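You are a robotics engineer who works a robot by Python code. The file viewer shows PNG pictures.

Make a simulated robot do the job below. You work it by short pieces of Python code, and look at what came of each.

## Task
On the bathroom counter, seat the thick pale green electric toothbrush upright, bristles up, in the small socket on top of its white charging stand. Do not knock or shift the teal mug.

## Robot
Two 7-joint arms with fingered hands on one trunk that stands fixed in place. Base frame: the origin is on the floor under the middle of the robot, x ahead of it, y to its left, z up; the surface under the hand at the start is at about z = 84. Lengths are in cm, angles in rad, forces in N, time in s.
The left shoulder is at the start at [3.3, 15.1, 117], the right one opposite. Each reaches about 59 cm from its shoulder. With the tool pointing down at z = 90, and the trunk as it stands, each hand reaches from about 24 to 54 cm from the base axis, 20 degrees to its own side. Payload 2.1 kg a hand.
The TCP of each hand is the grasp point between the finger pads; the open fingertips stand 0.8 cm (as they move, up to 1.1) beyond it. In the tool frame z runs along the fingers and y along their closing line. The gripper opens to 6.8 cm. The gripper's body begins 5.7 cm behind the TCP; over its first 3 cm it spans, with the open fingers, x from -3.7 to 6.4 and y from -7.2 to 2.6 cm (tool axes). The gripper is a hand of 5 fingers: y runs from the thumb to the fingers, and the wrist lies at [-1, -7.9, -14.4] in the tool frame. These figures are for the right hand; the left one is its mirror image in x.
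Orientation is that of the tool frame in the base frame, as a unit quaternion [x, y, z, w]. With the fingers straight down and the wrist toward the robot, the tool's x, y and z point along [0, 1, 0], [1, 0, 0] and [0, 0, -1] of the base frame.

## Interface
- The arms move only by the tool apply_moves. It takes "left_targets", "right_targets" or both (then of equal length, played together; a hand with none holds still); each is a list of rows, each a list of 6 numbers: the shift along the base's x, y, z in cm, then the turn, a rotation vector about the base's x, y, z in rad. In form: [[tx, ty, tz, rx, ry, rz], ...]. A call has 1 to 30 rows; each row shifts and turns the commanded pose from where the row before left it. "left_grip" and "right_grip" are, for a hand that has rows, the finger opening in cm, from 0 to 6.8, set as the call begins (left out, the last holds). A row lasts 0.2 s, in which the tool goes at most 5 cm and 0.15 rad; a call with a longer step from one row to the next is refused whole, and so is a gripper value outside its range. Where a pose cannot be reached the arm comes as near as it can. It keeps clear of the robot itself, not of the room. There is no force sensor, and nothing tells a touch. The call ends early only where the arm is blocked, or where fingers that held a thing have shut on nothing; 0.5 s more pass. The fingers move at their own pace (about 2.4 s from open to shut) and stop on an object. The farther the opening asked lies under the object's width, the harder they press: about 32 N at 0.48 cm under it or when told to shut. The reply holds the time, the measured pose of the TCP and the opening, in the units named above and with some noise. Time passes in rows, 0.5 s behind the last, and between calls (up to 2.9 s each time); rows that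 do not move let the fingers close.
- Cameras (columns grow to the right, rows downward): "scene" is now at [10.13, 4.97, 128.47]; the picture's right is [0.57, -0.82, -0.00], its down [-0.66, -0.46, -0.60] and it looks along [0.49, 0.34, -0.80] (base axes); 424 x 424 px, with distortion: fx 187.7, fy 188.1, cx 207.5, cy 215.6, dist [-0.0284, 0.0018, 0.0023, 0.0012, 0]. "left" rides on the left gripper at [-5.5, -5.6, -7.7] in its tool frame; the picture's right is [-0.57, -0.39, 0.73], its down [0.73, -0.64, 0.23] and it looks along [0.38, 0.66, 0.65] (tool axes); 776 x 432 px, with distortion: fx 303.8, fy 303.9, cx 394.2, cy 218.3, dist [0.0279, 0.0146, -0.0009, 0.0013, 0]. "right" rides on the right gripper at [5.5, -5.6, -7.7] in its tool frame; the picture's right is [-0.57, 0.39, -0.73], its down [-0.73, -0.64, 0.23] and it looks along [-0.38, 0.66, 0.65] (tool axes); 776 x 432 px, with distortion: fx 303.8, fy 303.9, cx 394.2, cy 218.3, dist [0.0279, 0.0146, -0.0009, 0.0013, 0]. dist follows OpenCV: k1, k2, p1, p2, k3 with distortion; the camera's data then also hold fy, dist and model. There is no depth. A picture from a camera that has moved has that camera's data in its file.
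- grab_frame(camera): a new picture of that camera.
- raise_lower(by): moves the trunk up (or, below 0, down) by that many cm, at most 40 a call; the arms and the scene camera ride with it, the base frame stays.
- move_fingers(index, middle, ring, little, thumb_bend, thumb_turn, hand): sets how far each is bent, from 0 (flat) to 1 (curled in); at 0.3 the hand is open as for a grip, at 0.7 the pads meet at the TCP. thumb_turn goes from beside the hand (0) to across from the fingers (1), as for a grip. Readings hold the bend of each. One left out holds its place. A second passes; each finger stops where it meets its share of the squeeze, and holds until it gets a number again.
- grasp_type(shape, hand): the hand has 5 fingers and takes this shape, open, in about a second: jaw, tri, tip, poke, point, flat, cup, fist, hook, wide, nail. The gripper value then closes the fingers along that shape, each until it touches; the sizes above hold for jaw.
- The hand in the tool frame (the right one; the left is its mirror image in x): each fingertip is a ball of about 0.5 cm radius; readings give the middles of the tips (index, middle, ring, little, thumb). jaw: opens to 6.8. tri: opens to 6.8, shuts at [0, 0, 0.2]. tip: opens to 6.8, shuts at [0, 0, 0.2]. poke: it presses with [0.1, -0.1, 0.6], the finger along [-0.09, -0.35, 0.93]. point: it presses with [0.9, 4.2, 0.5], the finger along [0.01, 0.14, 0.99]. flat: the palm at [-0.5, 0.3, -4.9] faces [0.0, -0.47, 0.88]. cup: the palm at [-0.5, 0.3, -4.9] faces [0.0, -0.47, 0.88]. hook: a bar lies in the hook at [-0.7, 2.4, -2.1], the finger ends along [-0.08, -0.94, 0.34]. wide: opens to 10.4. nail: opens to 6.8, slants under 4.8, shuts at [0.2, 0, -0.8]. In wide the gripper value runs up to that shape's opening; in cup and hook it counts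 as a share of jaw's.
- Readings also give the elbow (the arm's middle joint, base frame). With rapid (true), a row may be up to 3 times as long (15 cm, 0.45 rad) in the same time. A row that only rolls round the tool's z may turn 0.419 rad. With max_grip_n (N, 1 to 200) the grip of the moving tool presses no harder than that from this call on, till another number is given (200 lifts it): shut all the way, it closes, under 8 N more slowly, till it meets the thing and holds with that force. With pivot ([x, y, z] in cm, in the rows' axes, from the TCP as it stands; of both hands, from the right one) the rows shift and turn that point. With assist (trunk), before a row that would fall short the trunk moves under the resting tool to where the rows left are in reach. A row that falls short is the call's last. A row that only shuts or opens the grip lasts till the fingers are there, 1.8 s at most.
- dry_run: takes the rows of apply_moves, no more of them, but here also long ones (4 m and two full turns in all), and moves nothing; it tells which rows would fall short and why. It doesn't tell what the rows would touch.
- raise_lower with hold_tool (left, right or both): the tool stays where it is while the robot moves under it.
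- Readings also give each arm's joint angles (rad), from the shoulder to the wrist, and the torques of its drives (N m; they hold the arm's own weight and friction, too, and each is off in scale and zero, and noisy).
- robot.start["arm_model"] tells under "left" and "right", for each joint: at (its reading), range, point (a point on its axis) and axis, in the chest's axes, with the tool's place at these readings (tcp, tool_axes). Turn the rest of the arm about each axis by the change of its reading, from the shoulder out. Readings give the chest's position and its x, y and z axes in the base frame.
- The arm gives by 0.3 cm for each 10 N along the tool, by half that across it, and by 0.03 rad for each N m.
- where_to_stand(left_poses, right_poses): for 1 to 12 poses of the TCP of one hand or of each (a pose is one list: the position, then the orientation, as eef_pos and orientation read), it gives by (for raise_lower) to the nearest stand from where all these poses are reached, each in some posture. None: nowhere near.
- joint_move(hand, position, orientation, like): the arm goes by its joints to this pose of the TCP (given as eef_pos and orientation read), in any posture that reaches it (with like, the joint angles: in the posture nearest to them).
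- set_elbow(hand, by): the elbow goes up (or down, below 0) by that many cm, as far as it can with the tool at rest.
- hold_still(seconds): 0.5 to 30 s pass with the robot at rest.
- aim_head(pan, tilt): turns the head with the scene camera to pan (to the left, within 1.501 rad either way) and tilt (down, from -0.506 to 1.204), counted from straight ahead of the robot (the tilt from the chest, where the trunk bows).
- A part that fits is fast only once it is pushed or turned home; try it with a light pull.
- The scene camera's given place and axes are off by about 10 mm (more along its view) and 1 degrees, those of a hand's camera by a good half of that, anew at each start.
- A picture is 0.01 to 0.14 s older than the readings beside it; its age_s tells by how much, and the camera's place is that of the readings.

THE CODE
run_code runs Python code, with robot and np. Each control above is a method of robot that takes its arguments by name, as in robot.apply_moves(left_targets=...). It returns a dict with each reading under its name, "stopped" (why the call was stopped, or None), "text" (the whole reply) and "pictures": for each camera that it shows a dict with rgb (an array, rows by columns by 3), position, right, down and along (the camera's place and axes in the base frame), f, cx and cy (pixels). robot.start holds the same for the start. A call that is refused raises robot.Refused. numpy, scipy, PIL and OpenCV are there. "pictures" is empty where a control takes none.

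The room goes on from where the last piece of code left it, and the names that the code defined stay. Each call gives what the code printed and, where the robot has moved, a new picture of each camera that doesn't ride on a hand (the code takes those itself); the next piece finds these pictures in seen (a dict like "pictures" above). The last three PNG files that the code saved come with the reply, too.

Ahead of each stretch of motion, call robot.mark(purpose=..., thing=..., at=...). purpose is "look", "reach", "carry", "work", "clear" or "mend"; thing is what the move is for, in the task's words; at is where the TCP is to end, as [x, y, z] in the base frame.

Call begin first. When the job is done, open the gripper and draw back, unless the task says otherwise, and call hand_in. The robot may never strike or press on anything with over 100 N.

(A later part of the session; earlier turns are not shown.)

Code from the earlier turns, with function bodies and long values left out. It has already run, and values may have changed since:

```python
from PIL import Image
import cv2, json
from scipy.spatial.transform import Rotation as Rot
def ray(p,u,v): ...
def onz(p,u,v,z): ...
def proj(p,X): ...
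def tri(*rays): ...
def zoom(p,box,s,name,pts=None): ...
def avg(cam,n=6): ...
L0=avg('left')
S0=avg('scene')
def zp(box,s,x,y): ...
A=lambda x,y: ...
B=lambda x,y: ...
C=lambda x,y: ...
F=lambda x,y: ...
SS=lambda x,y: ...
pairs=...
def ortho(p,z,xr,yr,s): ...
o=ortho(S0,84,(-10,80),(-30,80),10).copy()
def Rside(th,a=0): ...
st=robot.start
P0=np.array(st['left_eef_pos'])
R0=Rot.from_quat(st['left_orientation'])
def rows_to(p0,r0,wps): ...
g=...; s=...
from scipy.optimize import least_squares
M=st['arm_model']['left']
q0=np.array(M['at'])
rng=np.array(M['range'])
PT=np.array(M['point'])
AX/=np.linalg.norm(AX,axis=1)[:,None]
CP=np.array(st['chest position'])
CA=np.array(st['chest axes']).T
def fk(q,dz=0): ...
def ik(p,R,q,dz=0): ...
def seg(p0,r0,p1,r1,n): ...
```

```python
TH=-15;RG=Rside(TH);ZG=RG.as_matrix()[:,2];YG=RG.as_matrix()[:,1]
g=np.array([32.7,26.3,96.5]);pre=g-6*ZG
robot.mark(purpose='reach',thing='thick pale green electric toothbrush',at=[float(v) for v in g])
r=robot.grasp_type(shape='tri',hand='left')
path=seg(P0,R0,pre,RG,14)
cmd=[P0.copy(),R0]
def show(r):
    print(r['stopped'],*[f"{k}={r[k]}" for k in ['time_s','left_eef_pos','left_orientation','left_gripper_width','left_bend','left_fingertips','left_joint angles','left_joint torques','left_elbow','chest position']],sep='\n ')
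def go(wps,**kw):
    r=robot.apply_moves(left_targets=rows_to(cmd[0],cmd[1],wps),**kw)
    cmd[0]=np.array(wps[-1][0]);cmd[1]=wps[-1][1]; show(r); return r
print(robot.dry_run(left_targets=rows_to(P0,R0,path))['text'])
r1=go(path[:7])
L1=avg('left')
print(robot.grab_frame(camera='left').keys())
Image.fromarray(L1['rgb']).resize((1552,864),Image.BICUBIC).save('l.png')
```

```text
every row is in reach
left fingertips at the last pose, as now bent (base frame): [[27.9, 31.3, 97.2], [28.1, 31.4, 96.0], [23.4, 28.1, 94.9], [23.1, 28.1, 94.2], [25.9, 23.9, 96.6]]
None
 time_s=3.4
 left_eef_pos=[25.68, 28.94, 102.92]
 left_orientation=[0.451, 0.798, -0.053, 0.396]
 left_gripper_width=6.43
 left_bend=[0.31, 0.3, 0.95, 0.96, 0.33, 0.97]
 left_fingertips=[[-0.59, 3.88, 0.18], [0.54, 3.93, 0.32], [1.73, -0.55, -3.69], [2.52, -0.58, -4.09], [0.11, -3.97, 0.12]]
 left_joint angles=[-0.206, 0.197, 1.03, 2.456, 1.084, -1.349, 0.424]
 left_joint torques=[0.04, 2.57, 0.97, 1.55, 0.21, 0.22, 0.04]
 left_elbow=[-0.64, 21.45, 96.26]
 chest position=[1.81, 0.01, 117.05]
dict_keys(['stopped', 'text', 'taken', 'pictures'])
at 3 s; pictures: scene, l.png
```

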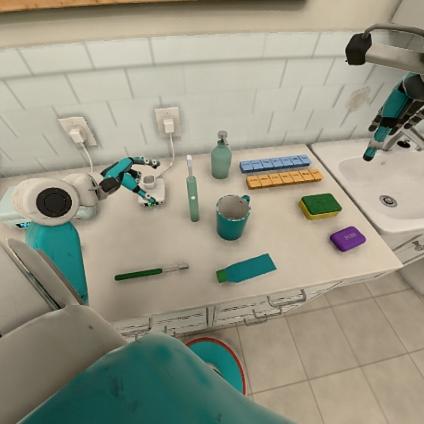

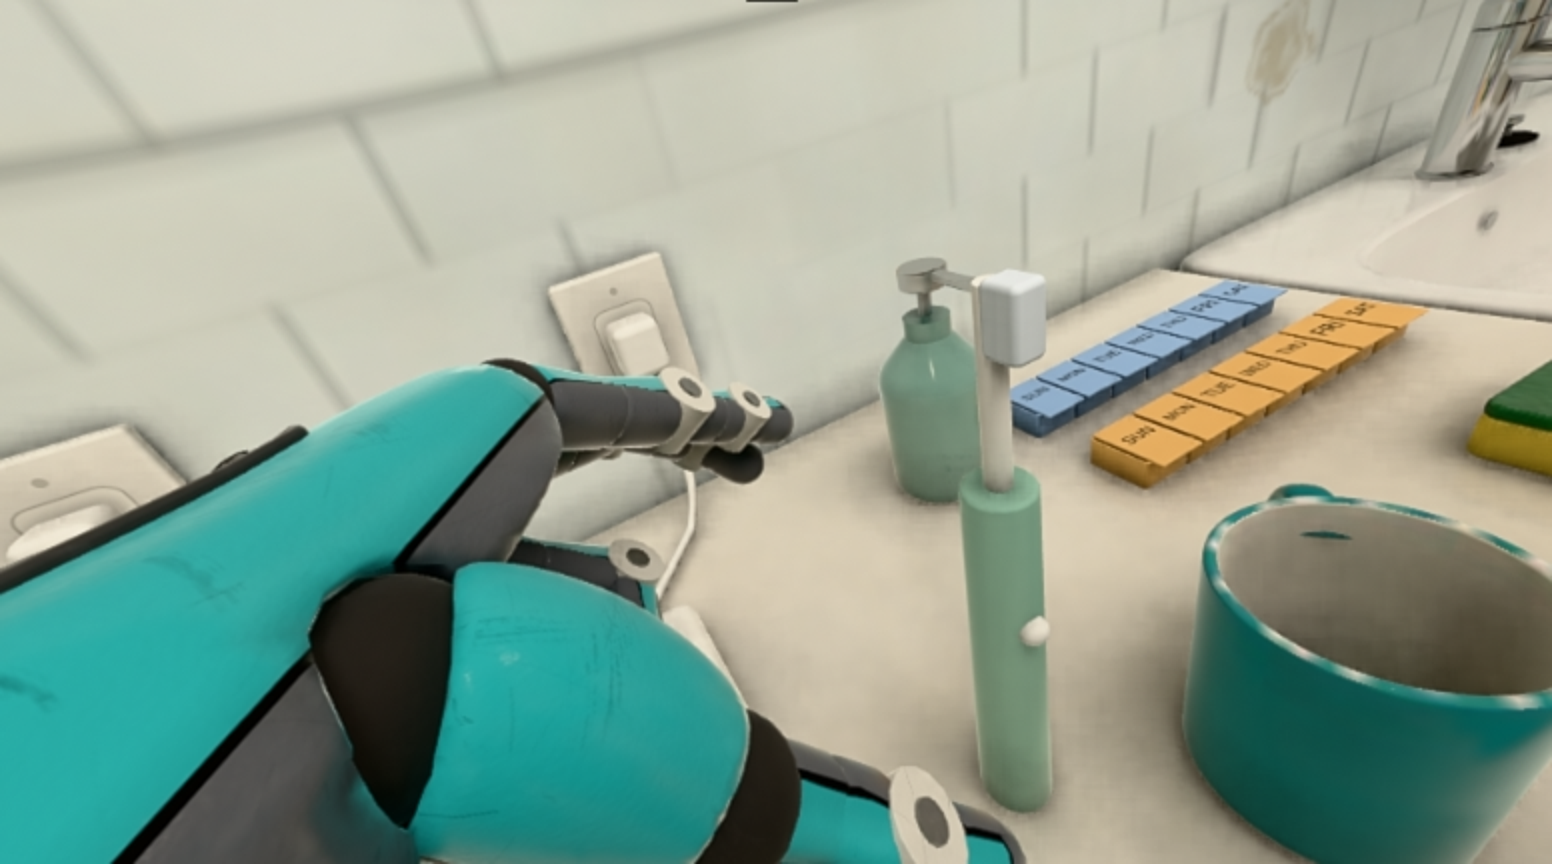

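```python
S1=avg('scene')
print(tri(ray(L0,*B(512,470)),ray(L1,*F(999,486))),tri(ray(L0,*B(852,602)),ray(L1,*F(1034,631))))
r2=go(path[7:])
L2=avg('left');S2=avg('scene')
Image.fromarray(L2['rgb']).resize((1552,864),Image.BICUBIC).save('l.png')
zoom(S2,(20,130,270,330),5,'s.png')
```

```text
(array([32.50536231, 26.10348852, 99.37558852]), [0.13011271802663435, 0.13011271802663393]) (array([31.71275783, 25.28500017, 94.44289761]), [0.12165013816728927, 0.12165013816728493])
None
 time_s=6.5
 left_eef_pos=[26.78, 27.61, 96.74]
 left_orientation=[0.089, 0.701, -0.091, 0.701]
 left_gripper_width=6.43
 left_bend=[0.31, 0.3, 0.95, 0.96, 0.33, 0.97]
 left_fingertips=[[-0.59, 3.88, 0.18], [0.54, 3.93, 0.32], [1.73, -0.55, -3.69], [2.52, -0.58, -4.09], [0.11, -3.97, 0.12]]
 left_joint angles=[-0.579, -0.04, 0.454, 2.18, 0.611, -0.009, 1.197]
 left_joint torques=[-1.2, 0.68, 0.64, 2.18, -0.03, 0.23, -0.02]
 left_elbow=[-7.84, 15.4, 98.07]
 chest position=[1.77, -0.04, 117.06]
at 7 s; pictures: scene, l.png, s.png
```

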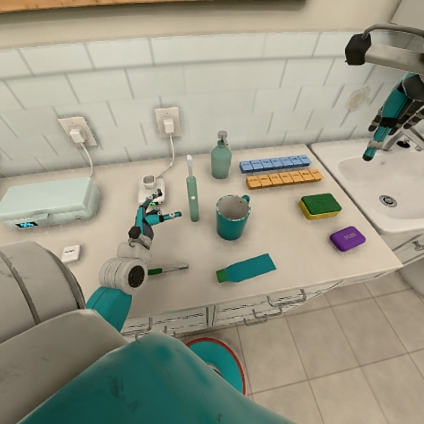

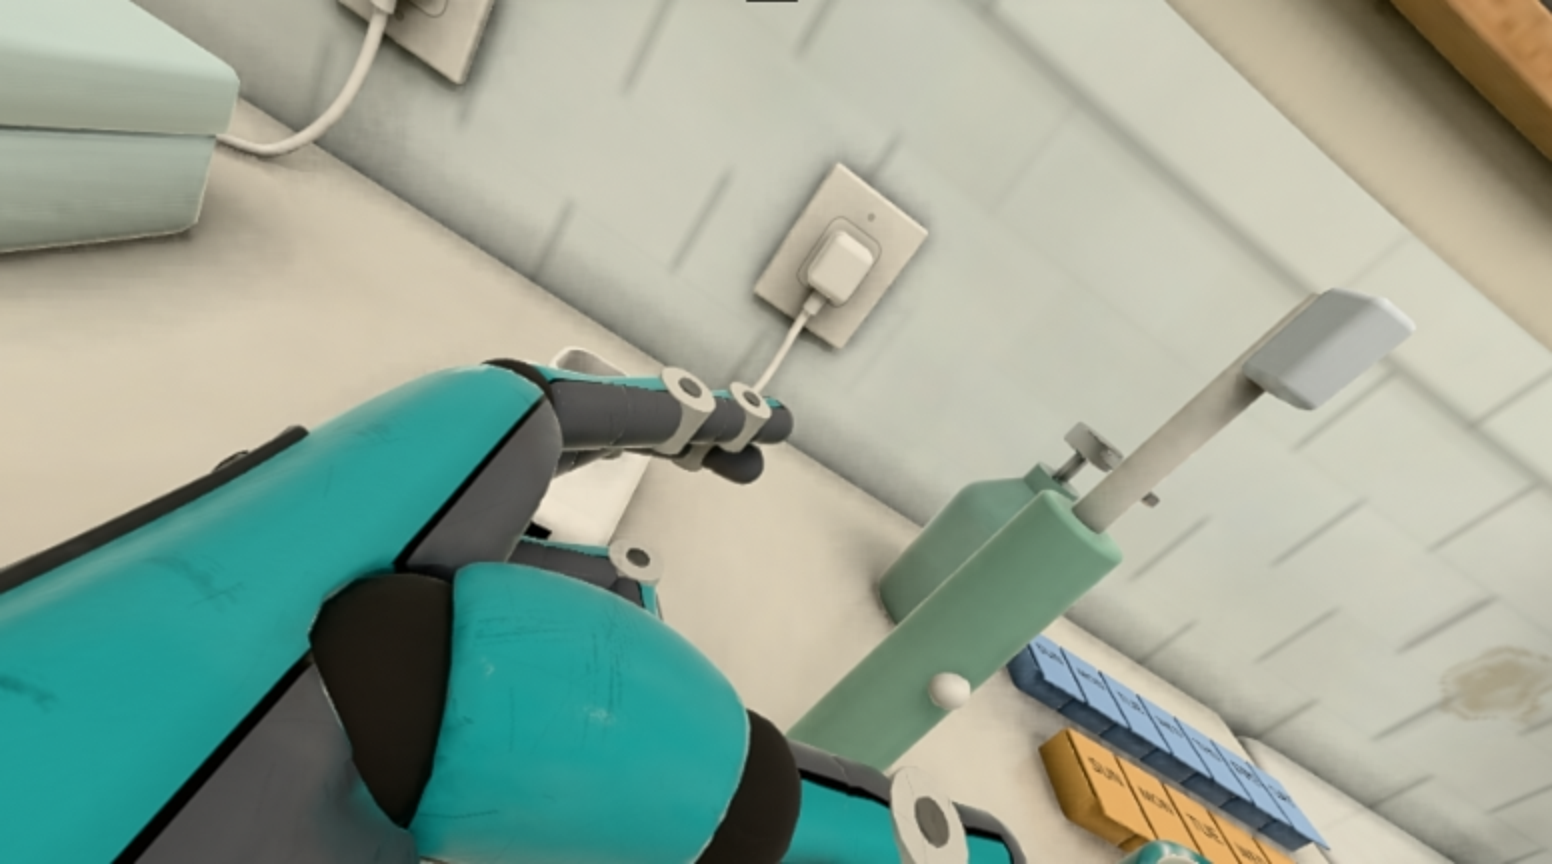

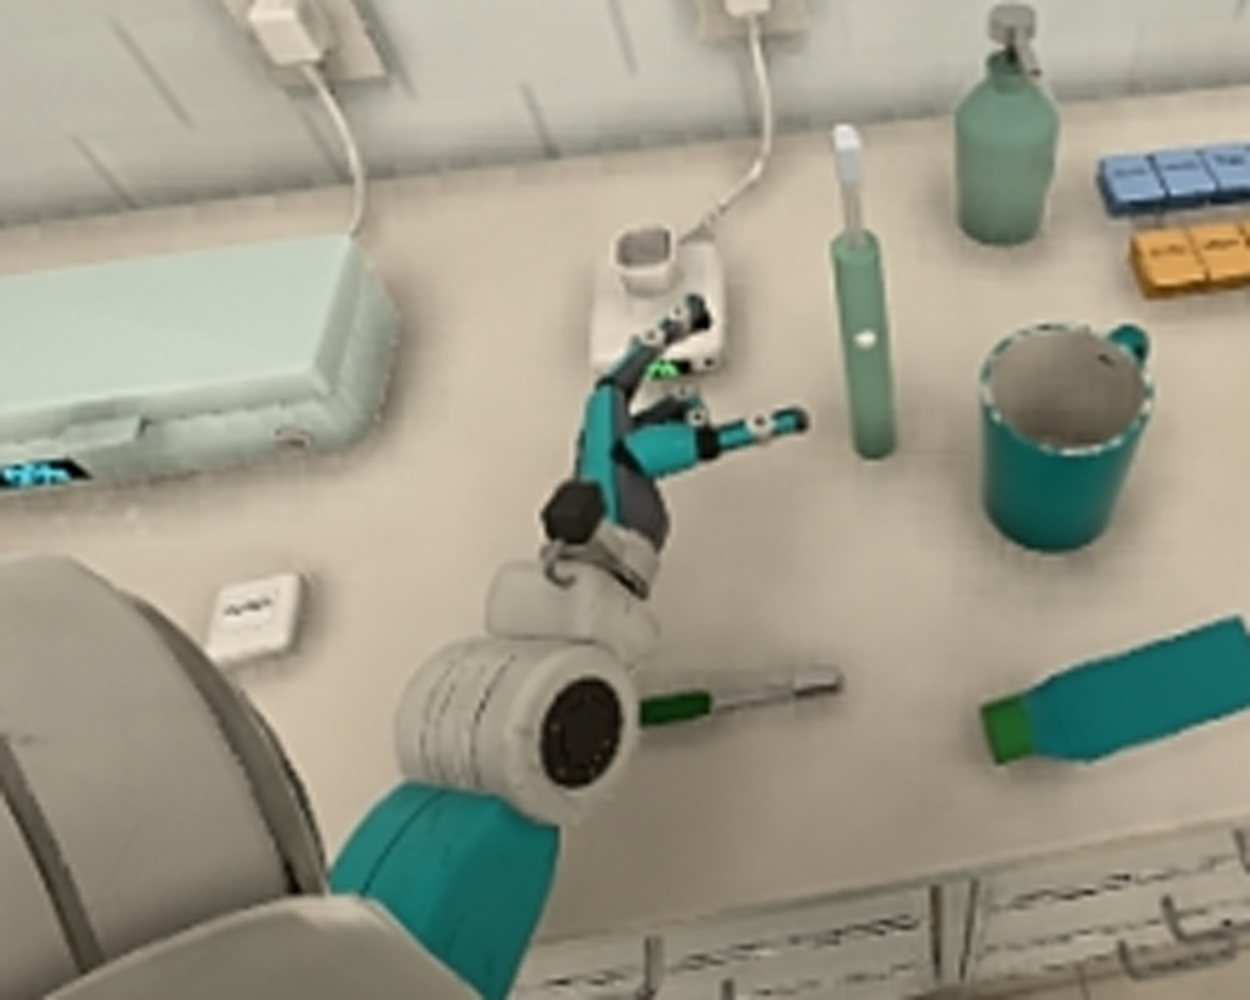

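```python
zoom(L1,(260,110,560,300),5,'a.png')
zoom(L2,(360,70,720,432),4,'b.png')
zoom(S2,(50,95,330,235),6,'c.png')
for n,p in [('L0',L0),('L1',L1),('L2',L2),('S0',S0),('S1',S1),('S2',S2)]: print(n,p['position'],p['right'],p['down'],p['along'])
for i in range(3):
    p=robot.grab_frame(camera='left')['pictures']['left'];print(p['position'],p['along'])
print(cmd[0],cmd[1].as_quat())
```

```text
L0 [ 19.24  24.79 116.71] [-0.3878 -0.5666 -0.7269] [-0.6405  0.7329 -0.2295] [ 0.6628  0.3766 -0.6472]
L1 [ 18.4   25.29 110.49] [ 0.2881 -0.9329 -0.2164] [-0.5589  0.0197 -0.829 ] [ 0.7776  0.3598 -0.5157]
L2 [ 17.94  24.14 102.24] [ 0.6065 -0.5584  0.566 ] [ 0.0573 -0.6794 -0.7316] [ 0.793   0.4762 -0.38  ]
S0 [ 10.13   4.97 128.47] [ 0.5701 -0.8216 -0.0006] [-0.6587 -0.4567 -0.5979] [ 0.4909  0.3413 -0.8016]
S1 [ 10.08   4.88 128.45] [ 0.5698 -0.8218 -0.0009] [-0.6587 -0.456  -0.5985] [ 0.4914  0.3416 -0.8011]
S2 [ 10.04   4.82 128.47] [ 0.5698 -0.8218 -0.0011] [-0.6585 -0.4558 -0.5989] [ 0.4917  0.3419 -0.8008]
[ 17.94  24.14 102.24] [ 0.793   0.4762 -0.38  ]
[ 17.94  24.14 102.24] [ 0.793   0.4762 -0.38  ]
[ 17.94  24.14 102.24] [ 0.793   0.4762 -0.38  ]
[26.90444504 27.85291427 96.5       ] [ 0.09229596  0.70105738 -0.09229596  0.70105738]
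at 7 s; pictures: a.png, b.png, c.png
```

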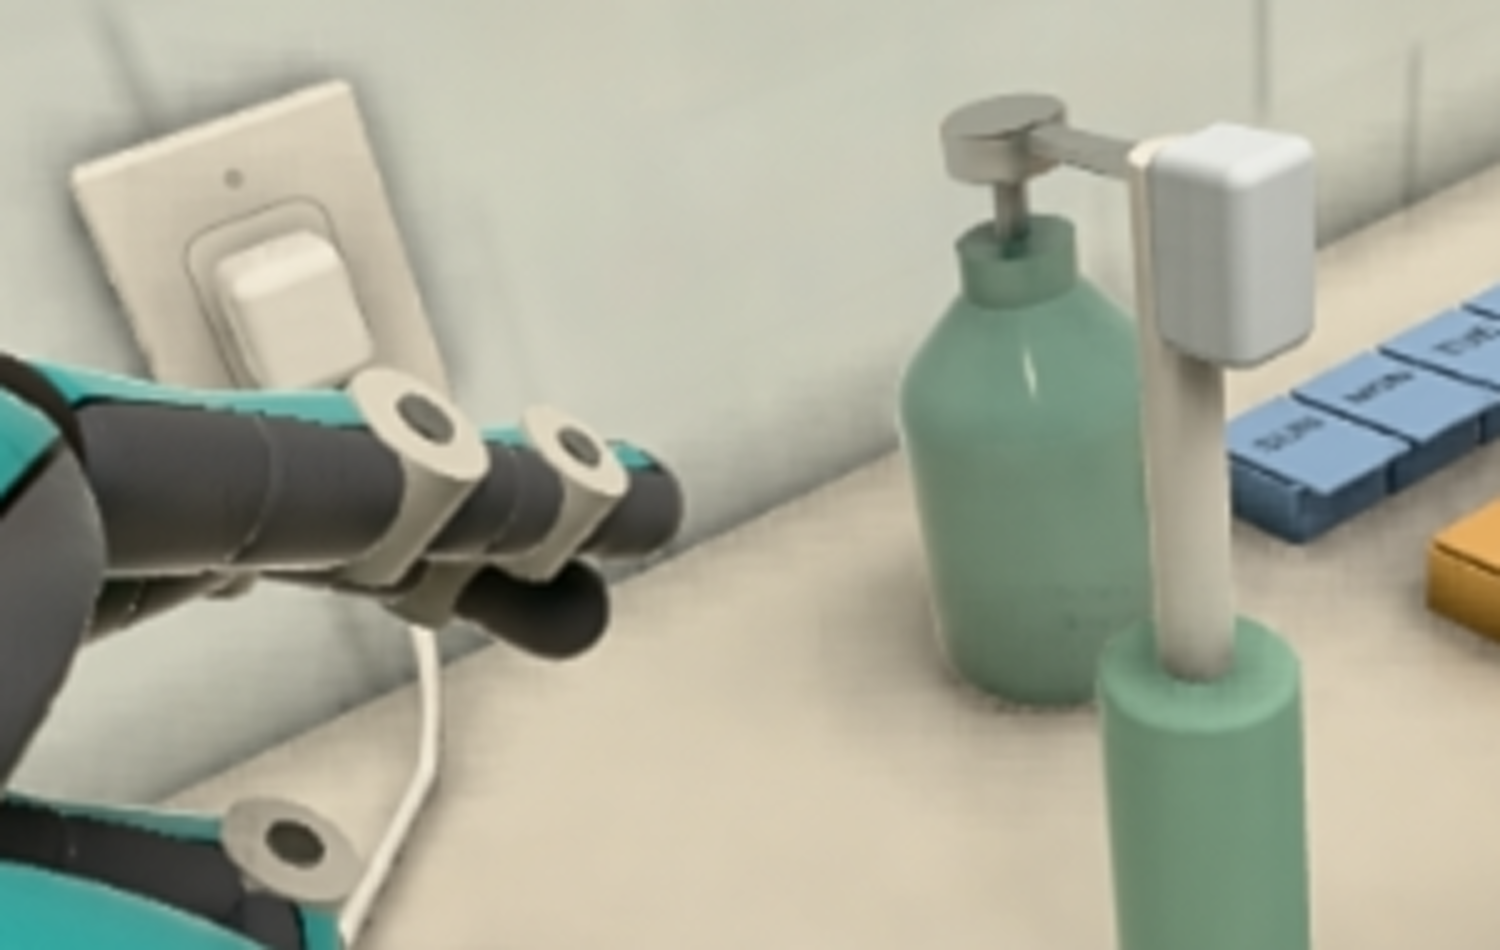

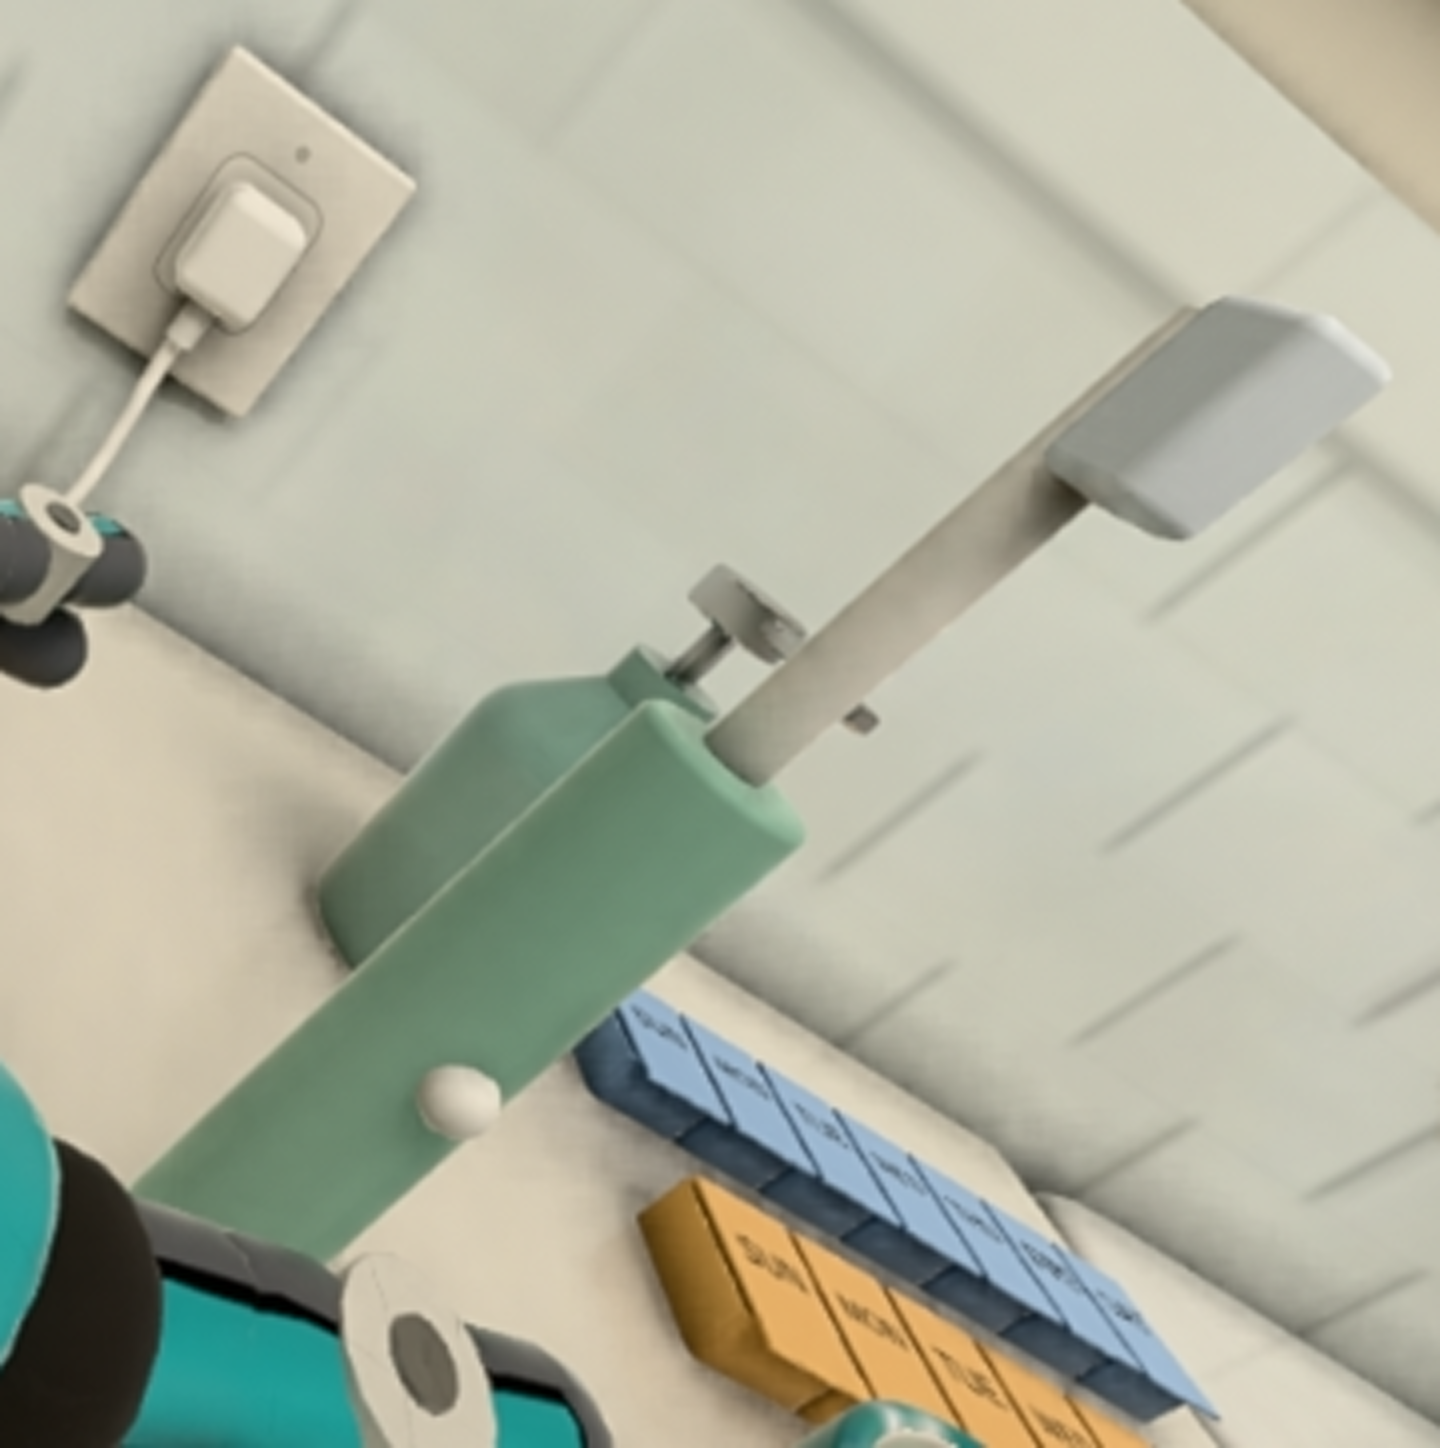

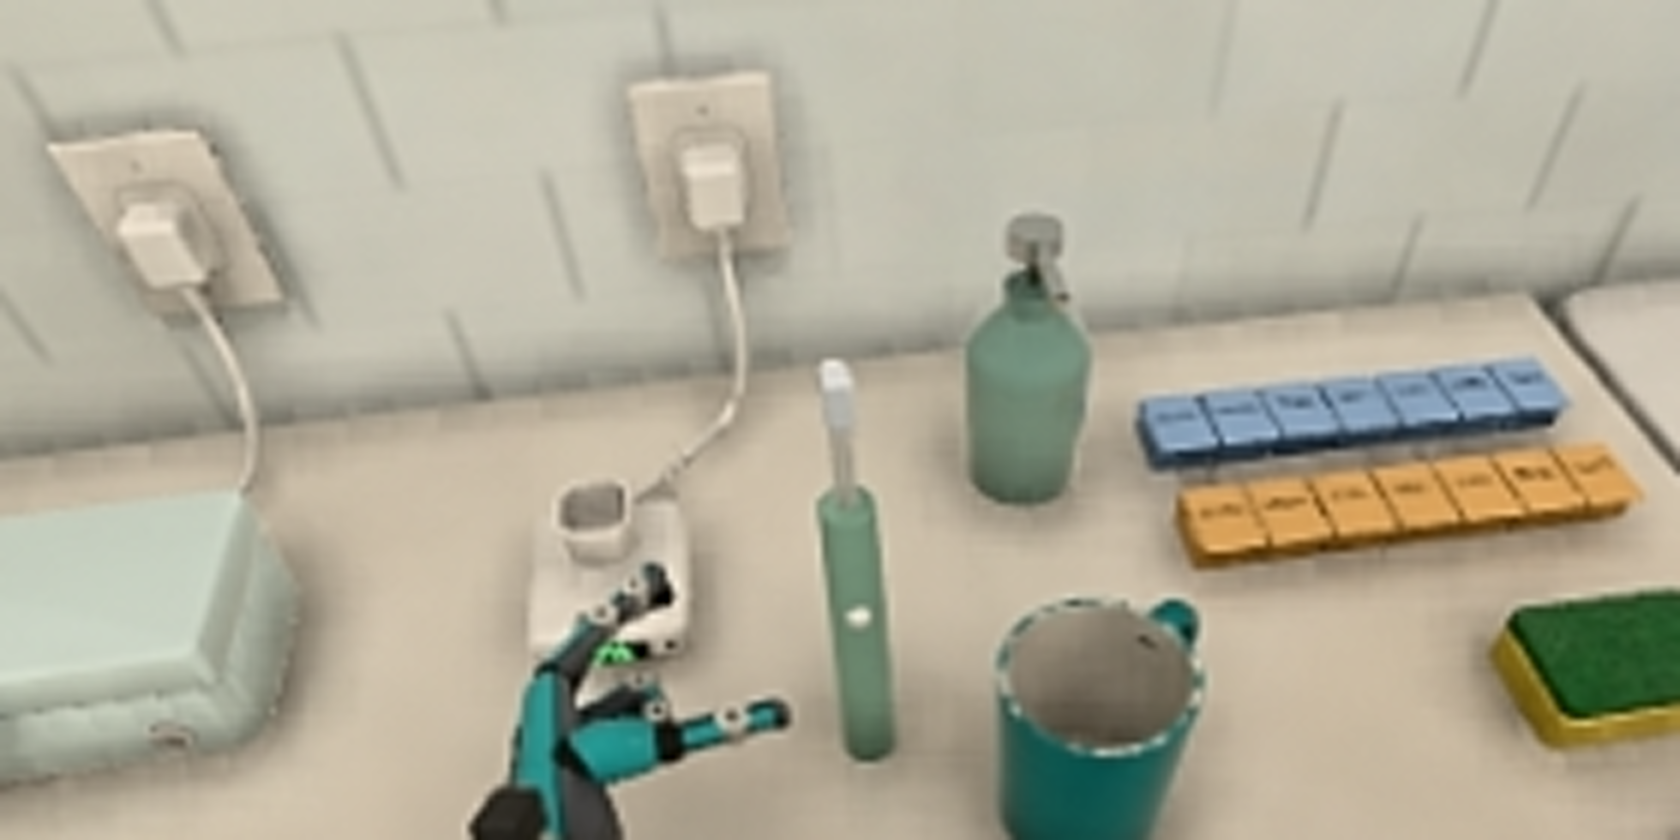

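```python
A1=lambda x,y: zp((260,110),5,x,y); B2=lambda x,y: zp((360,70),4,x,y); C2=lambda x,y: zp((50,95),6,x,y)
views={'L0':L0,'L1':L1,'L2':L2,'S0':S0,'S2':S2}
tool={'0':(P0,R0),'1':(np.array(r1['left_eef_pos']),Rot.from_quat(r1['left_orientation'])),'2':(np.array(r2['left_eef_pos']),Rot.from_quat(r2['left_orientation']))}
obs={
'socket':{'L0':A(247,442),'S0':C(188,345),'S2':C2(593,507)},
'led':{'L0':A(886,279),'S0':C(319,574),'S2':C2(671,644)},
'disp':{'L0':A(876,549),'S0':C(217,591)},
'dispTR':{'L0':A(858,371),'L2':F(553,531)},
'button':{'L0':B(852,602),'S0':C(633,528),'L1':F(1034,631),'L2':B2(459,1102),'S2':C2(859,616)},
'bodytop':{'L0':B(507,465),'S0':C(615,340),'L1':A1(1198,664),'L2':B2(735,759)},
'headcorner':{'L0':B(230,215),'L1':A1(1238,178),'L2':B2(1315,320)},
'pump':{'L0':F(729,220),'L1':A1(1002,117),'S2':C2(1035,231),'L2':B2(761,598)},
'pumpneck':{'L0':F(765,239),'L1':A1(1013,237),'L2':B2(677,677)},
'orange':{'L0':F(941,179),'L1':F(1092,441),'L2':B2(697,1177)},
'muginner':{'L0':F(1157,112),'L1':F(1326,535),'S0':C(1112,572)},
'screw':{'L1':A1(233,179),'L2':B2(302,154),'S2':C2(702,109)},
'plTL':{'L1':A1(71,171),'L2':B2(236,45),'S2':C2(629,86)},
'plTR':{'L1':A1(346,81),'L2':B2(416,183),'S2':C2(768,72)},
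'plBR':{'L2':B2(237,417),'S2':C2(790,245)},
'pl2BR':{'L2':F(461,85),'S2':C2(281,301)},
'screw2':{'L1':F(39,483),'S2':C2(135,165)},
'pl2TR':{'L1':F(125,425),'S2':C2(195,131)},
'blueend':{'L1':F(1287,290),'L2':B2(1221,1420),'S2':C2(1574,404)},
'orangeend':{'L1':F(1428,310),'S2':C2(1646,496)},
}
# features that ride on the hand (tool frame), with priors from the readings
hobs={'idx':({'L2':A1(634,506)},np.array([-0.59,3.88,0.18])),
'mid':({'L2':A1(560,610)},np.array([0.54,3.93,0.32])),
'thumb':({'S2':C2(778,714)},np.array([0.11,-3.97,0.12])),
'thumbcap':({'L2':B2(423,1364),'S2':C2(731,716)},None),
'pipcap':({'L2':A1(424,418),'S2':C2(599,613)},None),
'dipcap':({'L2':A1(579,446),'S2':C2(631,586)},None),
'ringcap':({'L2':A1(295,842),'S2':C2(657,709)},None)}
def corr(p,e,n=None):
    R=np.array([p['right'],p['down'],p['along']]).T
    R=Rot.from_matrix(R).as_matrix()
    if n is not None: e=e+n
    q=dict(p); q['position']=np.array(p['position'])+R@e[:3]; R=R@Rot.from_rotvec(e[3:]).as_matrix()
    q['right'],q['down'],q['along']=R.T; return q
def BA():
    names=list(obs);hn=list(hobs);vn=list(views)
    X0=[tri(*[ray(views[v],*uv) for v,uv in obs[n].items()])[0] for n in names]
    H0=[hobs[n][1] if hobs[n][1] is not None else np.array([-1,0,-1.]) for n in hn]
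    x0=np.r_[np.zeros(12+6*len(vn)),np.ravel(X0),np.ravel(H0)]
    def un(x):
        k=12+6*len(vn);N=x[12:k].reshape(-1,6)
        V={v:corr(views[v],x[:6] if v[0]=='L' else x[6:12],N[i]) for i,v in enumerate(vn)}
        return V,N,dict(zip(names,x[k:k+3*len(names)].reshape(-1,3))),dict(zip(hn,x[k+3*len(names):].reshape(-1,3)))
    def f(x,pr=False):
        V,N,X,H=un(x);res=[x[:3]/.4,x[3:6]/.008,x[6:9]/1,x[9:12]/.015,(N[:,:3]/.04).ravel(),(N[:,3:]/.002).ravel()]
        for n in names:
            for v,uv in obs[n].items():
                e=proj(V[v],X[n])[0]-uv;res.append(e/(.5 if v[0]=='L' else .35))
                if pr and np.linalg.norm(e)>.7: print('  big',n,v,e.round(2))
        for n in hn:
            for v,uv in hobs[n][0].items():
                p,R=tool[v[1:]];e=proj(V[v],p+R.apply(H[n]))[0]-uv;res.append(e/(1 if v[0]=='L' else .4))
                if pr and np.linalg.norm(e)>.7: print('  big',n,v,e.round(2))
            if hobs[n][1] is not None: res.append((H[n]-hobs[n][1])/.1)
        return np.concatenate(res)
    s=least_squares(f,x0,loss='soft_l1',x_scale='jac');f(s.x,True)
    print('hand',s.x[:6].round(4),'scene',s.x[6:12].round(4),'cost',s.cost)
    return (s.x[:6],s.x[6:12])+un(s.x)
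eL,eS,V,N,X,H=BA()
print(N.round(3))
for k,v in {**X,**H}.items(): print(k,v.round(2))
```

```text
big bodytop L1 [ 0.4  -0.86]
  big headcorner L1 [-0.24  0.85]
  big pump L1 [0.04 0.8 ]
  big pumpneck L0 [-0.64  0.44]
  big orange L1 [ 0.27 -1.34]
  big pl2BR S2 [ 0.81 -0.21]
  big ringcap S2 [-0.57 -6.8 ]
hand [-0.2894 -0.2288  0.5939  0.006   0.0005  0.0003] scene [-0.4005  0.4884  1.2807  0.     -0.0081 -0.0045] cost 43.00231718765052
[[-0.025  0.022 -0.018 -0.    -0.     0.001]
 [ 0.061  0.002  0.064 -0.001  0.    -0.001]
 [-0.015 -0.029 -0.015  0.001  0.     0.   ]
 [ 0.001  0.002 -0.001 -0.     0.    -0.   ]
 [-0.001 -0.001  0.002  0.    -0.     0.   ]]
socket [33.78 43.56 89.82]
led [31.52 37.15 86.01]
disp [29.48 39.37 85.71]
dispTR [30.88 38.   86.27]
button [32.46 25.57 94.3 ]
bodytop [33.28 26.39 99.31]
headcorner [ 32.17  25.87 105.27]
pump [52.95 30.92 99.21]
pumpneck [53.31 30.98 96.27]
orange [54.13 21.81 86.75]
muginner [39.27 16.32 92.56]
screw [ 51.01  49.79 100.73]
plTL [ 48.79  52.55 102.05]
plTR [ 53.74  47.44 102.07]
plBR [54.07 47.74 92.5 ]
pl2BR [34.2  67.27 92.59]
screw2 [ 31.29  69.63 100.67]
pl2TR [ 34.13  67.12 101.98]
blueend [74.61  6.78 86.54]
orangeend [68.59  1.32 86.76]
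idx [-0.61  3.83  0.27]
mid [0.59 3.87 0.34]
thumb [ 0.14 -3.98  0.06]
thumbcap [-0.88 -3.81 -1.57]
pipcap [-1.39  2.6  -2.7 ]
dipcap [-1.34  3.07 -1.17]
ringcap [ 2.56  2.64 -1.5 ]
at 7 s; pictures: none, as the robot has not moved
```

```python
hobs['ringcap'][0]['S2']=C2(641,681)
obs['orange'].pop('L1')
eL,eS,V,N,X,H=BA()
for k in ['socket','button','bodytop','led']: print(k,X[k].round(2))
print({k:v.round(2) for k,v in H.items()})
from scipy.ndimage import map_coordinates,gaussian_filter
def green(p):
    a=p['rgb'].astype(float); return (a[...,1]-a[...,0])
def sil(p,c,ax,r,ts,side):
    P=c+np.outer(ts,ax);o=p['position'];w=(o-c)-ax*((o-c)@ax);D=np.linalg.norm(w);w/=D;n=np.cross(ax,w)
    return P+r*(w*r/D+side*n*np.sqrt(1-(r/D)**2))
def edges(p,c,ax,r,ts,img,W=4,thr=3):
    out=[]
    for side in (1,-1):
        uv=proj(p,sil(p,c,ax,r,ts,side));uv2=proj(p,sil(p,c,ax,r,ts+.1,side));uc=proj(p,c+np.outer(ts,ax))
        for a,b,cc in zip(uv,uv2,uc):
            t=(b-a)/np.linalg.norm(b-a);n=np.array([-t[1],t[0]]);n*=np.sign(n@(a-cc))
            ss=np.arange(-W,W+.01,.1);pts=a+np.outer(ss,n)
            if pts.min()<2 or pts[:,0].max()>img.shape[1]-3 or pts[:,1].max()>img.shape[0]-3: continue
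            v=np.mean([map_coordinates(img,(pts+k*t)[:,::-1].T,order=1) for k in (-1,0,1)],0)
            d=-gaussian_filter(v,7,order=1)*10;i=np.argmax(d)
            if d[i]>thr and 3<i<len(ss)-4: out.append(pts[i])
    return np.array(out)
def cylres(p,E,c,ax,r):
    res=[]
    for u,v in E:
        o,d=ray(p,u,v);n=np.cross(d,ax);n/=np.linalg.norm(n);res.append(abs((c-o)@n)-r)
    return np.array(res)
UP=np.array([0,0,1.]);c=X['bodytop'].copy()
E={v:edges(V[v],c,UP,1.15,np.arange(-13 if v!='L2' else -7.5,-.8,.25),green(V[v])) for v in V}
s=least_squares(lambda x:np.concatenate([cylres(V[v],E[v],np.array([x[0],x[1],99]),UP,x[2]) for v in ['L0','L1','L2']]),[c[0],c[1],1.15],loss='soft_l1',f_scale=.05)
print(s.x)
for v in V:
    e=cylres(V[v],E[v],np.array([*s.x[:2],99]),UP,s.x[2]);h=len(e)//2;print(v,len(e),np.median(e[:h]).round(3),np.median(e[h:]).round(3),e.std().round(3))
BR=s.x.copy()
an=np.linspace(0,2*np.pi,30)
def circ(c,r): return np.array(c)+r*np.stack([np.cos(an),np.sin(an),0*an],1)
zoom(V['L1'],(460,220,560,420),6,'a.png',np.r_[proj(V['L1'],circ([*BR[:2],84],BR[2])),proj(V['L1'],circ([*BR[:2],c[2]],BR[2])),E['L1']])
sk=X['socket']
o=np.hstack([ortho(V[v],sk[2],(sk[0]-4,sk[0]+4),(sk[1]-4,sk[1]+4),60)[:480,:480] for v in ['L0','S0','L2']]).copy()
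for k in range(3): cv2.circle(o,(240+480*k,240),int(60*BR[2]),(255,0,0),1)
Image.fromarray(o).save('o.png')
```

```text
big bodytop L1 [ 0.43 -0.98]
  big headcorner L1 [-0.26  0.79]
  big pumpneck L0 [-0.54  0.56]
  big pl2BR S2 [ 0.79 -0.21]
hand [-0.2708 -0.2287  0.6167  0.0059 -0.0003  0.0007] scene [-0.3809  0.4819  1.3282 -0.0001 -0.0086 -0.0044] cost 23.713543249081113
socket [33.82 43.6  89.77]
button [32.47 25.58 94.3 ]
bodytop [33.28 26.4  99.3 ]
led [31.55 37.18 85.97]
{'idx': array([-0.61,  3.83,  0.27]), 'mid': array([0.59, 3.87, 0.35]), 'thumb': array([ 0.14, -3.98,  0.07]), 'thumbcap': array([-0.88, -3.8 , -1.55]), 'pipcap': array([-1.4 ,  2.59, -2.69]), 'dipcap': array([-1.35,  3.06, -1.17]), 'ringcap': array([ 1.22,  1.38, -2.52])}
[33.18657566 26.43101692  1.16238986]
L0 93 0.023 -0.007 0.056
L1 94 0.006 0.015 0.059
L2 31 0.02 -0.037 0.035
S0 98 0.047 -0.101 0.093
S2 98 0.025 -0.077 0.078
at 7 s; pictures: a.png, o.png
```

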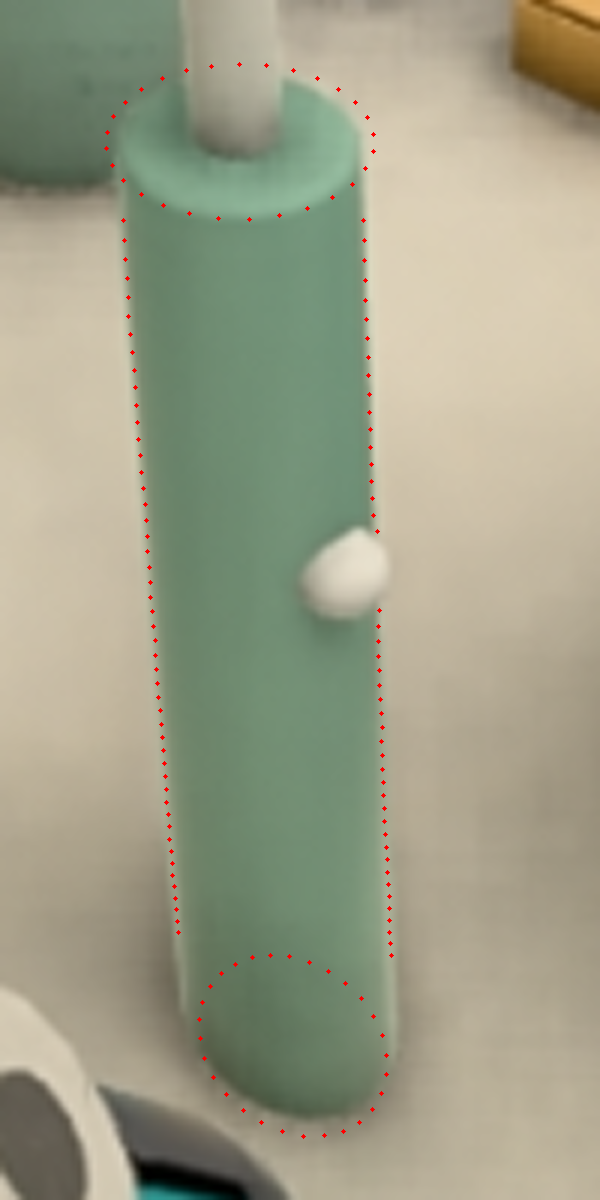

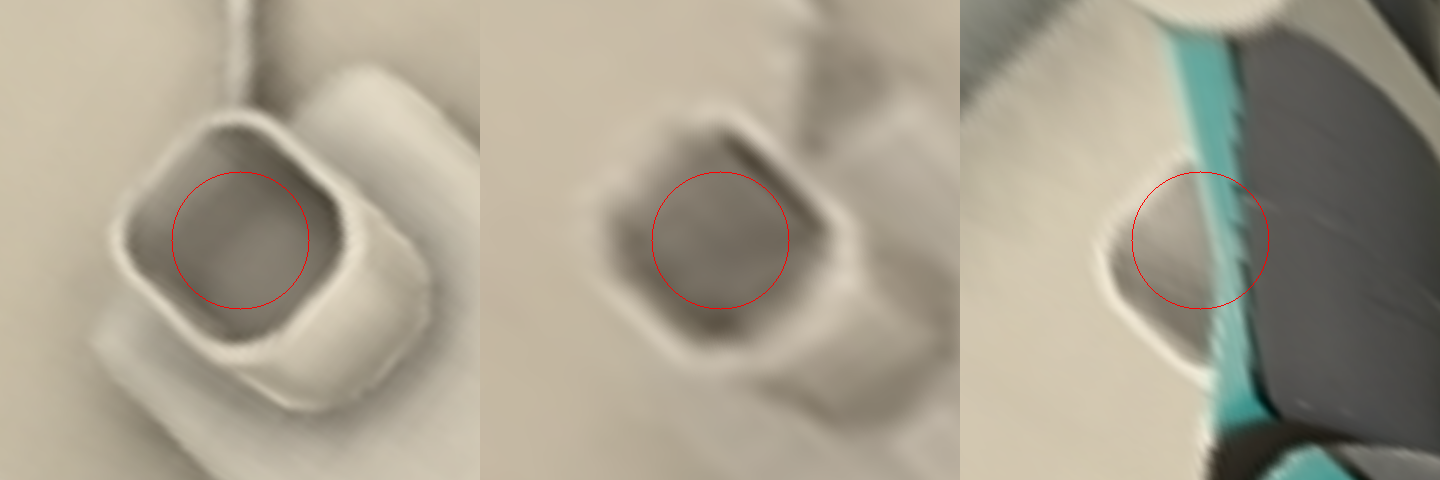

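```python
cmd[0]=np.array(r2['left_eef_pos'])
g=np.array([33.22,26.42,96.7])-0.35*ZG
robot.mark(purpose='reach',thing='thick pale green electric toothbrush',at=[float(v) for v in g])
p0=cmd[0].copy()
r3=go([(p0+(g-p0)*t,RG) for t in (.2,.5,.75,.92,1)],left_grip=4.2)
L3=avg('left');S3=avg('scene')
print(g)
tool['3']=(np.array(r3['left_eef_pos']),Rot.from_quat(r3['left_orientation']))
v3=corr(L3,eL);c=np.array([*BR[:2],99.3])
zoom(v3,(0,0,776,432),2,'l.png',np.r_[proj(v3,sil(v3,c,UP,1.16,np.arange(-15,0,.5),1)),proj(v3,sil(v3,c,UP,1.16,np.arange(-15,0,.5),-1)),proj(v3,X['button']),proj(v3,X['bodytop']),proj(v3,X['headcorner'])])
zoom(S3,(130,145,260,245),10,'s.png')
print(tool['3'][1].inv().apply(c-tool['3'][0]))
```

```text
None
 time_s=8.4
 left_eef_pos=[32.87, 26.47, 96.54]
 left_orientation=[0.091, 0.702, -0.092, 0.7]
 left_gripper_width=4.41
 left_bend=[0.45, 0.45, 0.95, 0.96, 0.44, 0.99]
 left_fingertips=[[-0.62, 2.48, 0.35], [0.54, 2.64, 0.31], [1.73, -0.55, -3.69], [2.38, -0.53, -3.96], [0.08, -2.61, 0.19]]
 left_joint angles=[-0.29, -0.084, 0.414, 2.049, 0.227, -0.126, 1.41]
 left_joint torques=[0.96, 0.84, 0.13, 1.98, 0.04, 0.39, -0.04]
 left_elbow=[-2.05, 14.15, 95.68]
 chest position=[1.82, 0.04, 117.09]
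[32.88192596 26.51058667 96.7       ]
[-2.76089183  0.03869973  0.3087369 ]
at 8 s; pictures: scene, l.png, s.png
```

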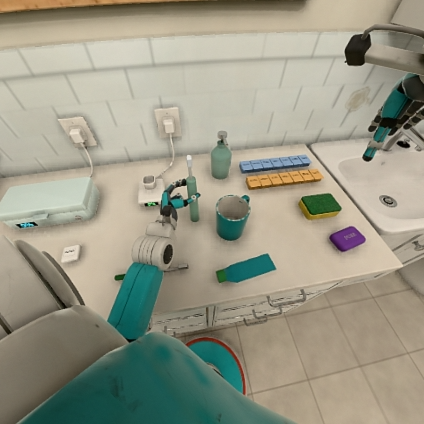

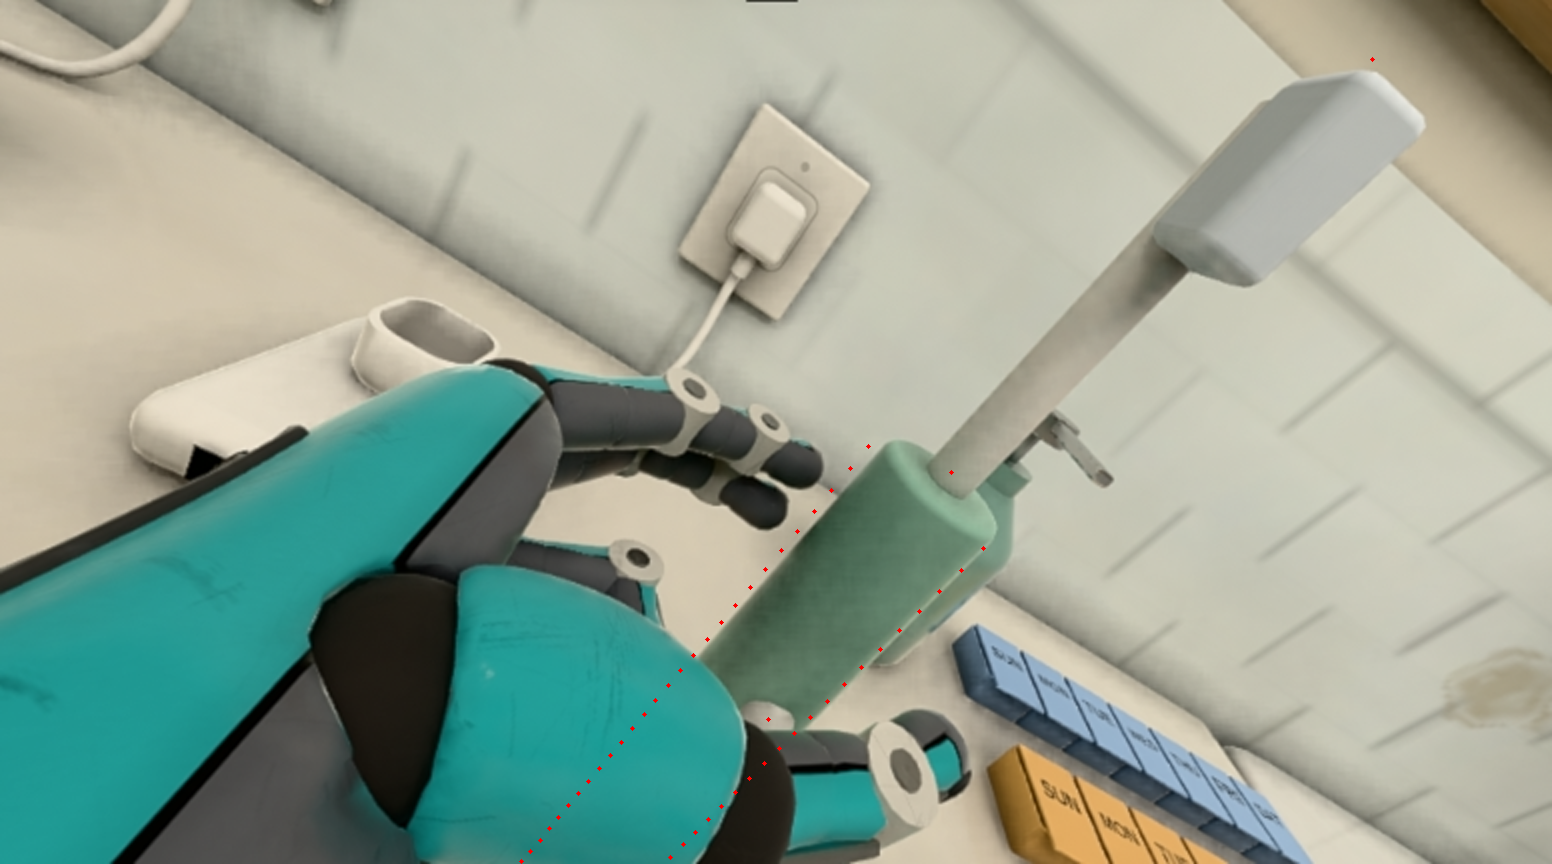

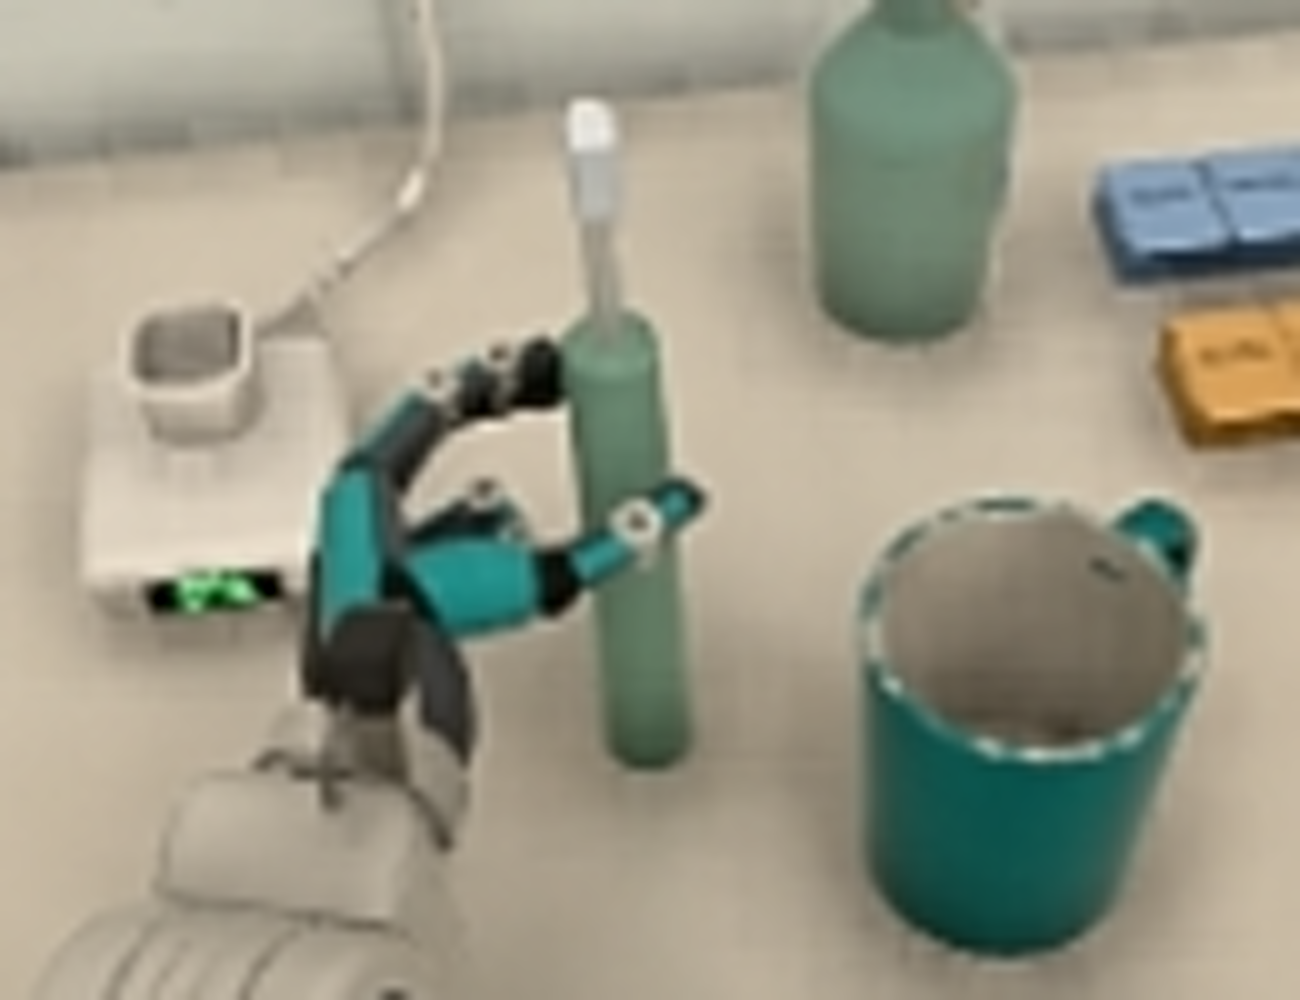

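```python
r4=go([(cmd[0],RG)],left_grip=0,max_grip_n=15)
L4=avg('left');S4=avg('scene')
tool['4']=(np.array(r4['left_eef_pos']),Rot.from_quat(r4['left_orientation']))
v4=corr(L4,eL)
zoom(v4,(0,0,776,432),2,'l.png',np.r_[proj(v4,sil(v4,c,UP,1.16,np.arange(-15,0,.5),1)),proj(v4,sil(v4,c,UP,1.16,np.arange(-15,0,.5),-1)),proj(v4,X['button']),proj(v4,X['bodytop']),proj(v4,X['headcorner'])])
zoom(S4,(130,145,260,245),10,'s.png')
zoom(L3,(55,135,265,250),7,'a.png')
```

```text
stopped in row 1 (left hand): the held thing left the tool; the commanded pose is now the measured one
 time_s=10.5
 left_eef_pos=[32.87, 26.47, 96.55]
 left_orientation=[0.091, 0.702, -0.092, 0.7]
 left_gripper_width=0.34
 left_bend=[0.7, 0.71, 0.96, 0.97, 0.68, 1.0]
 left_fingertips=[[-0.48, 0.51, 0.13], [0.5, 0.25, 0.19], [1.7, -0.53, -3.78], [2.32, -0.64, -4.22], [-0.05, -0.25, 0.05]]
 left_joint angles=[-0.29, -0.084, 0.414, 2.049, 0.227, -0.126, 1.41]
 left_joint torques=[0.53, 0.52, 0.27, 1.89, -0.01, 0.35, 0.01]
 left_elbow=[-2.05, 14.15, 95.68]
 chest position=[1.82, 0.04, 117.09]
at 10 s; pictures: scene, l.png, s.png, a.png
```

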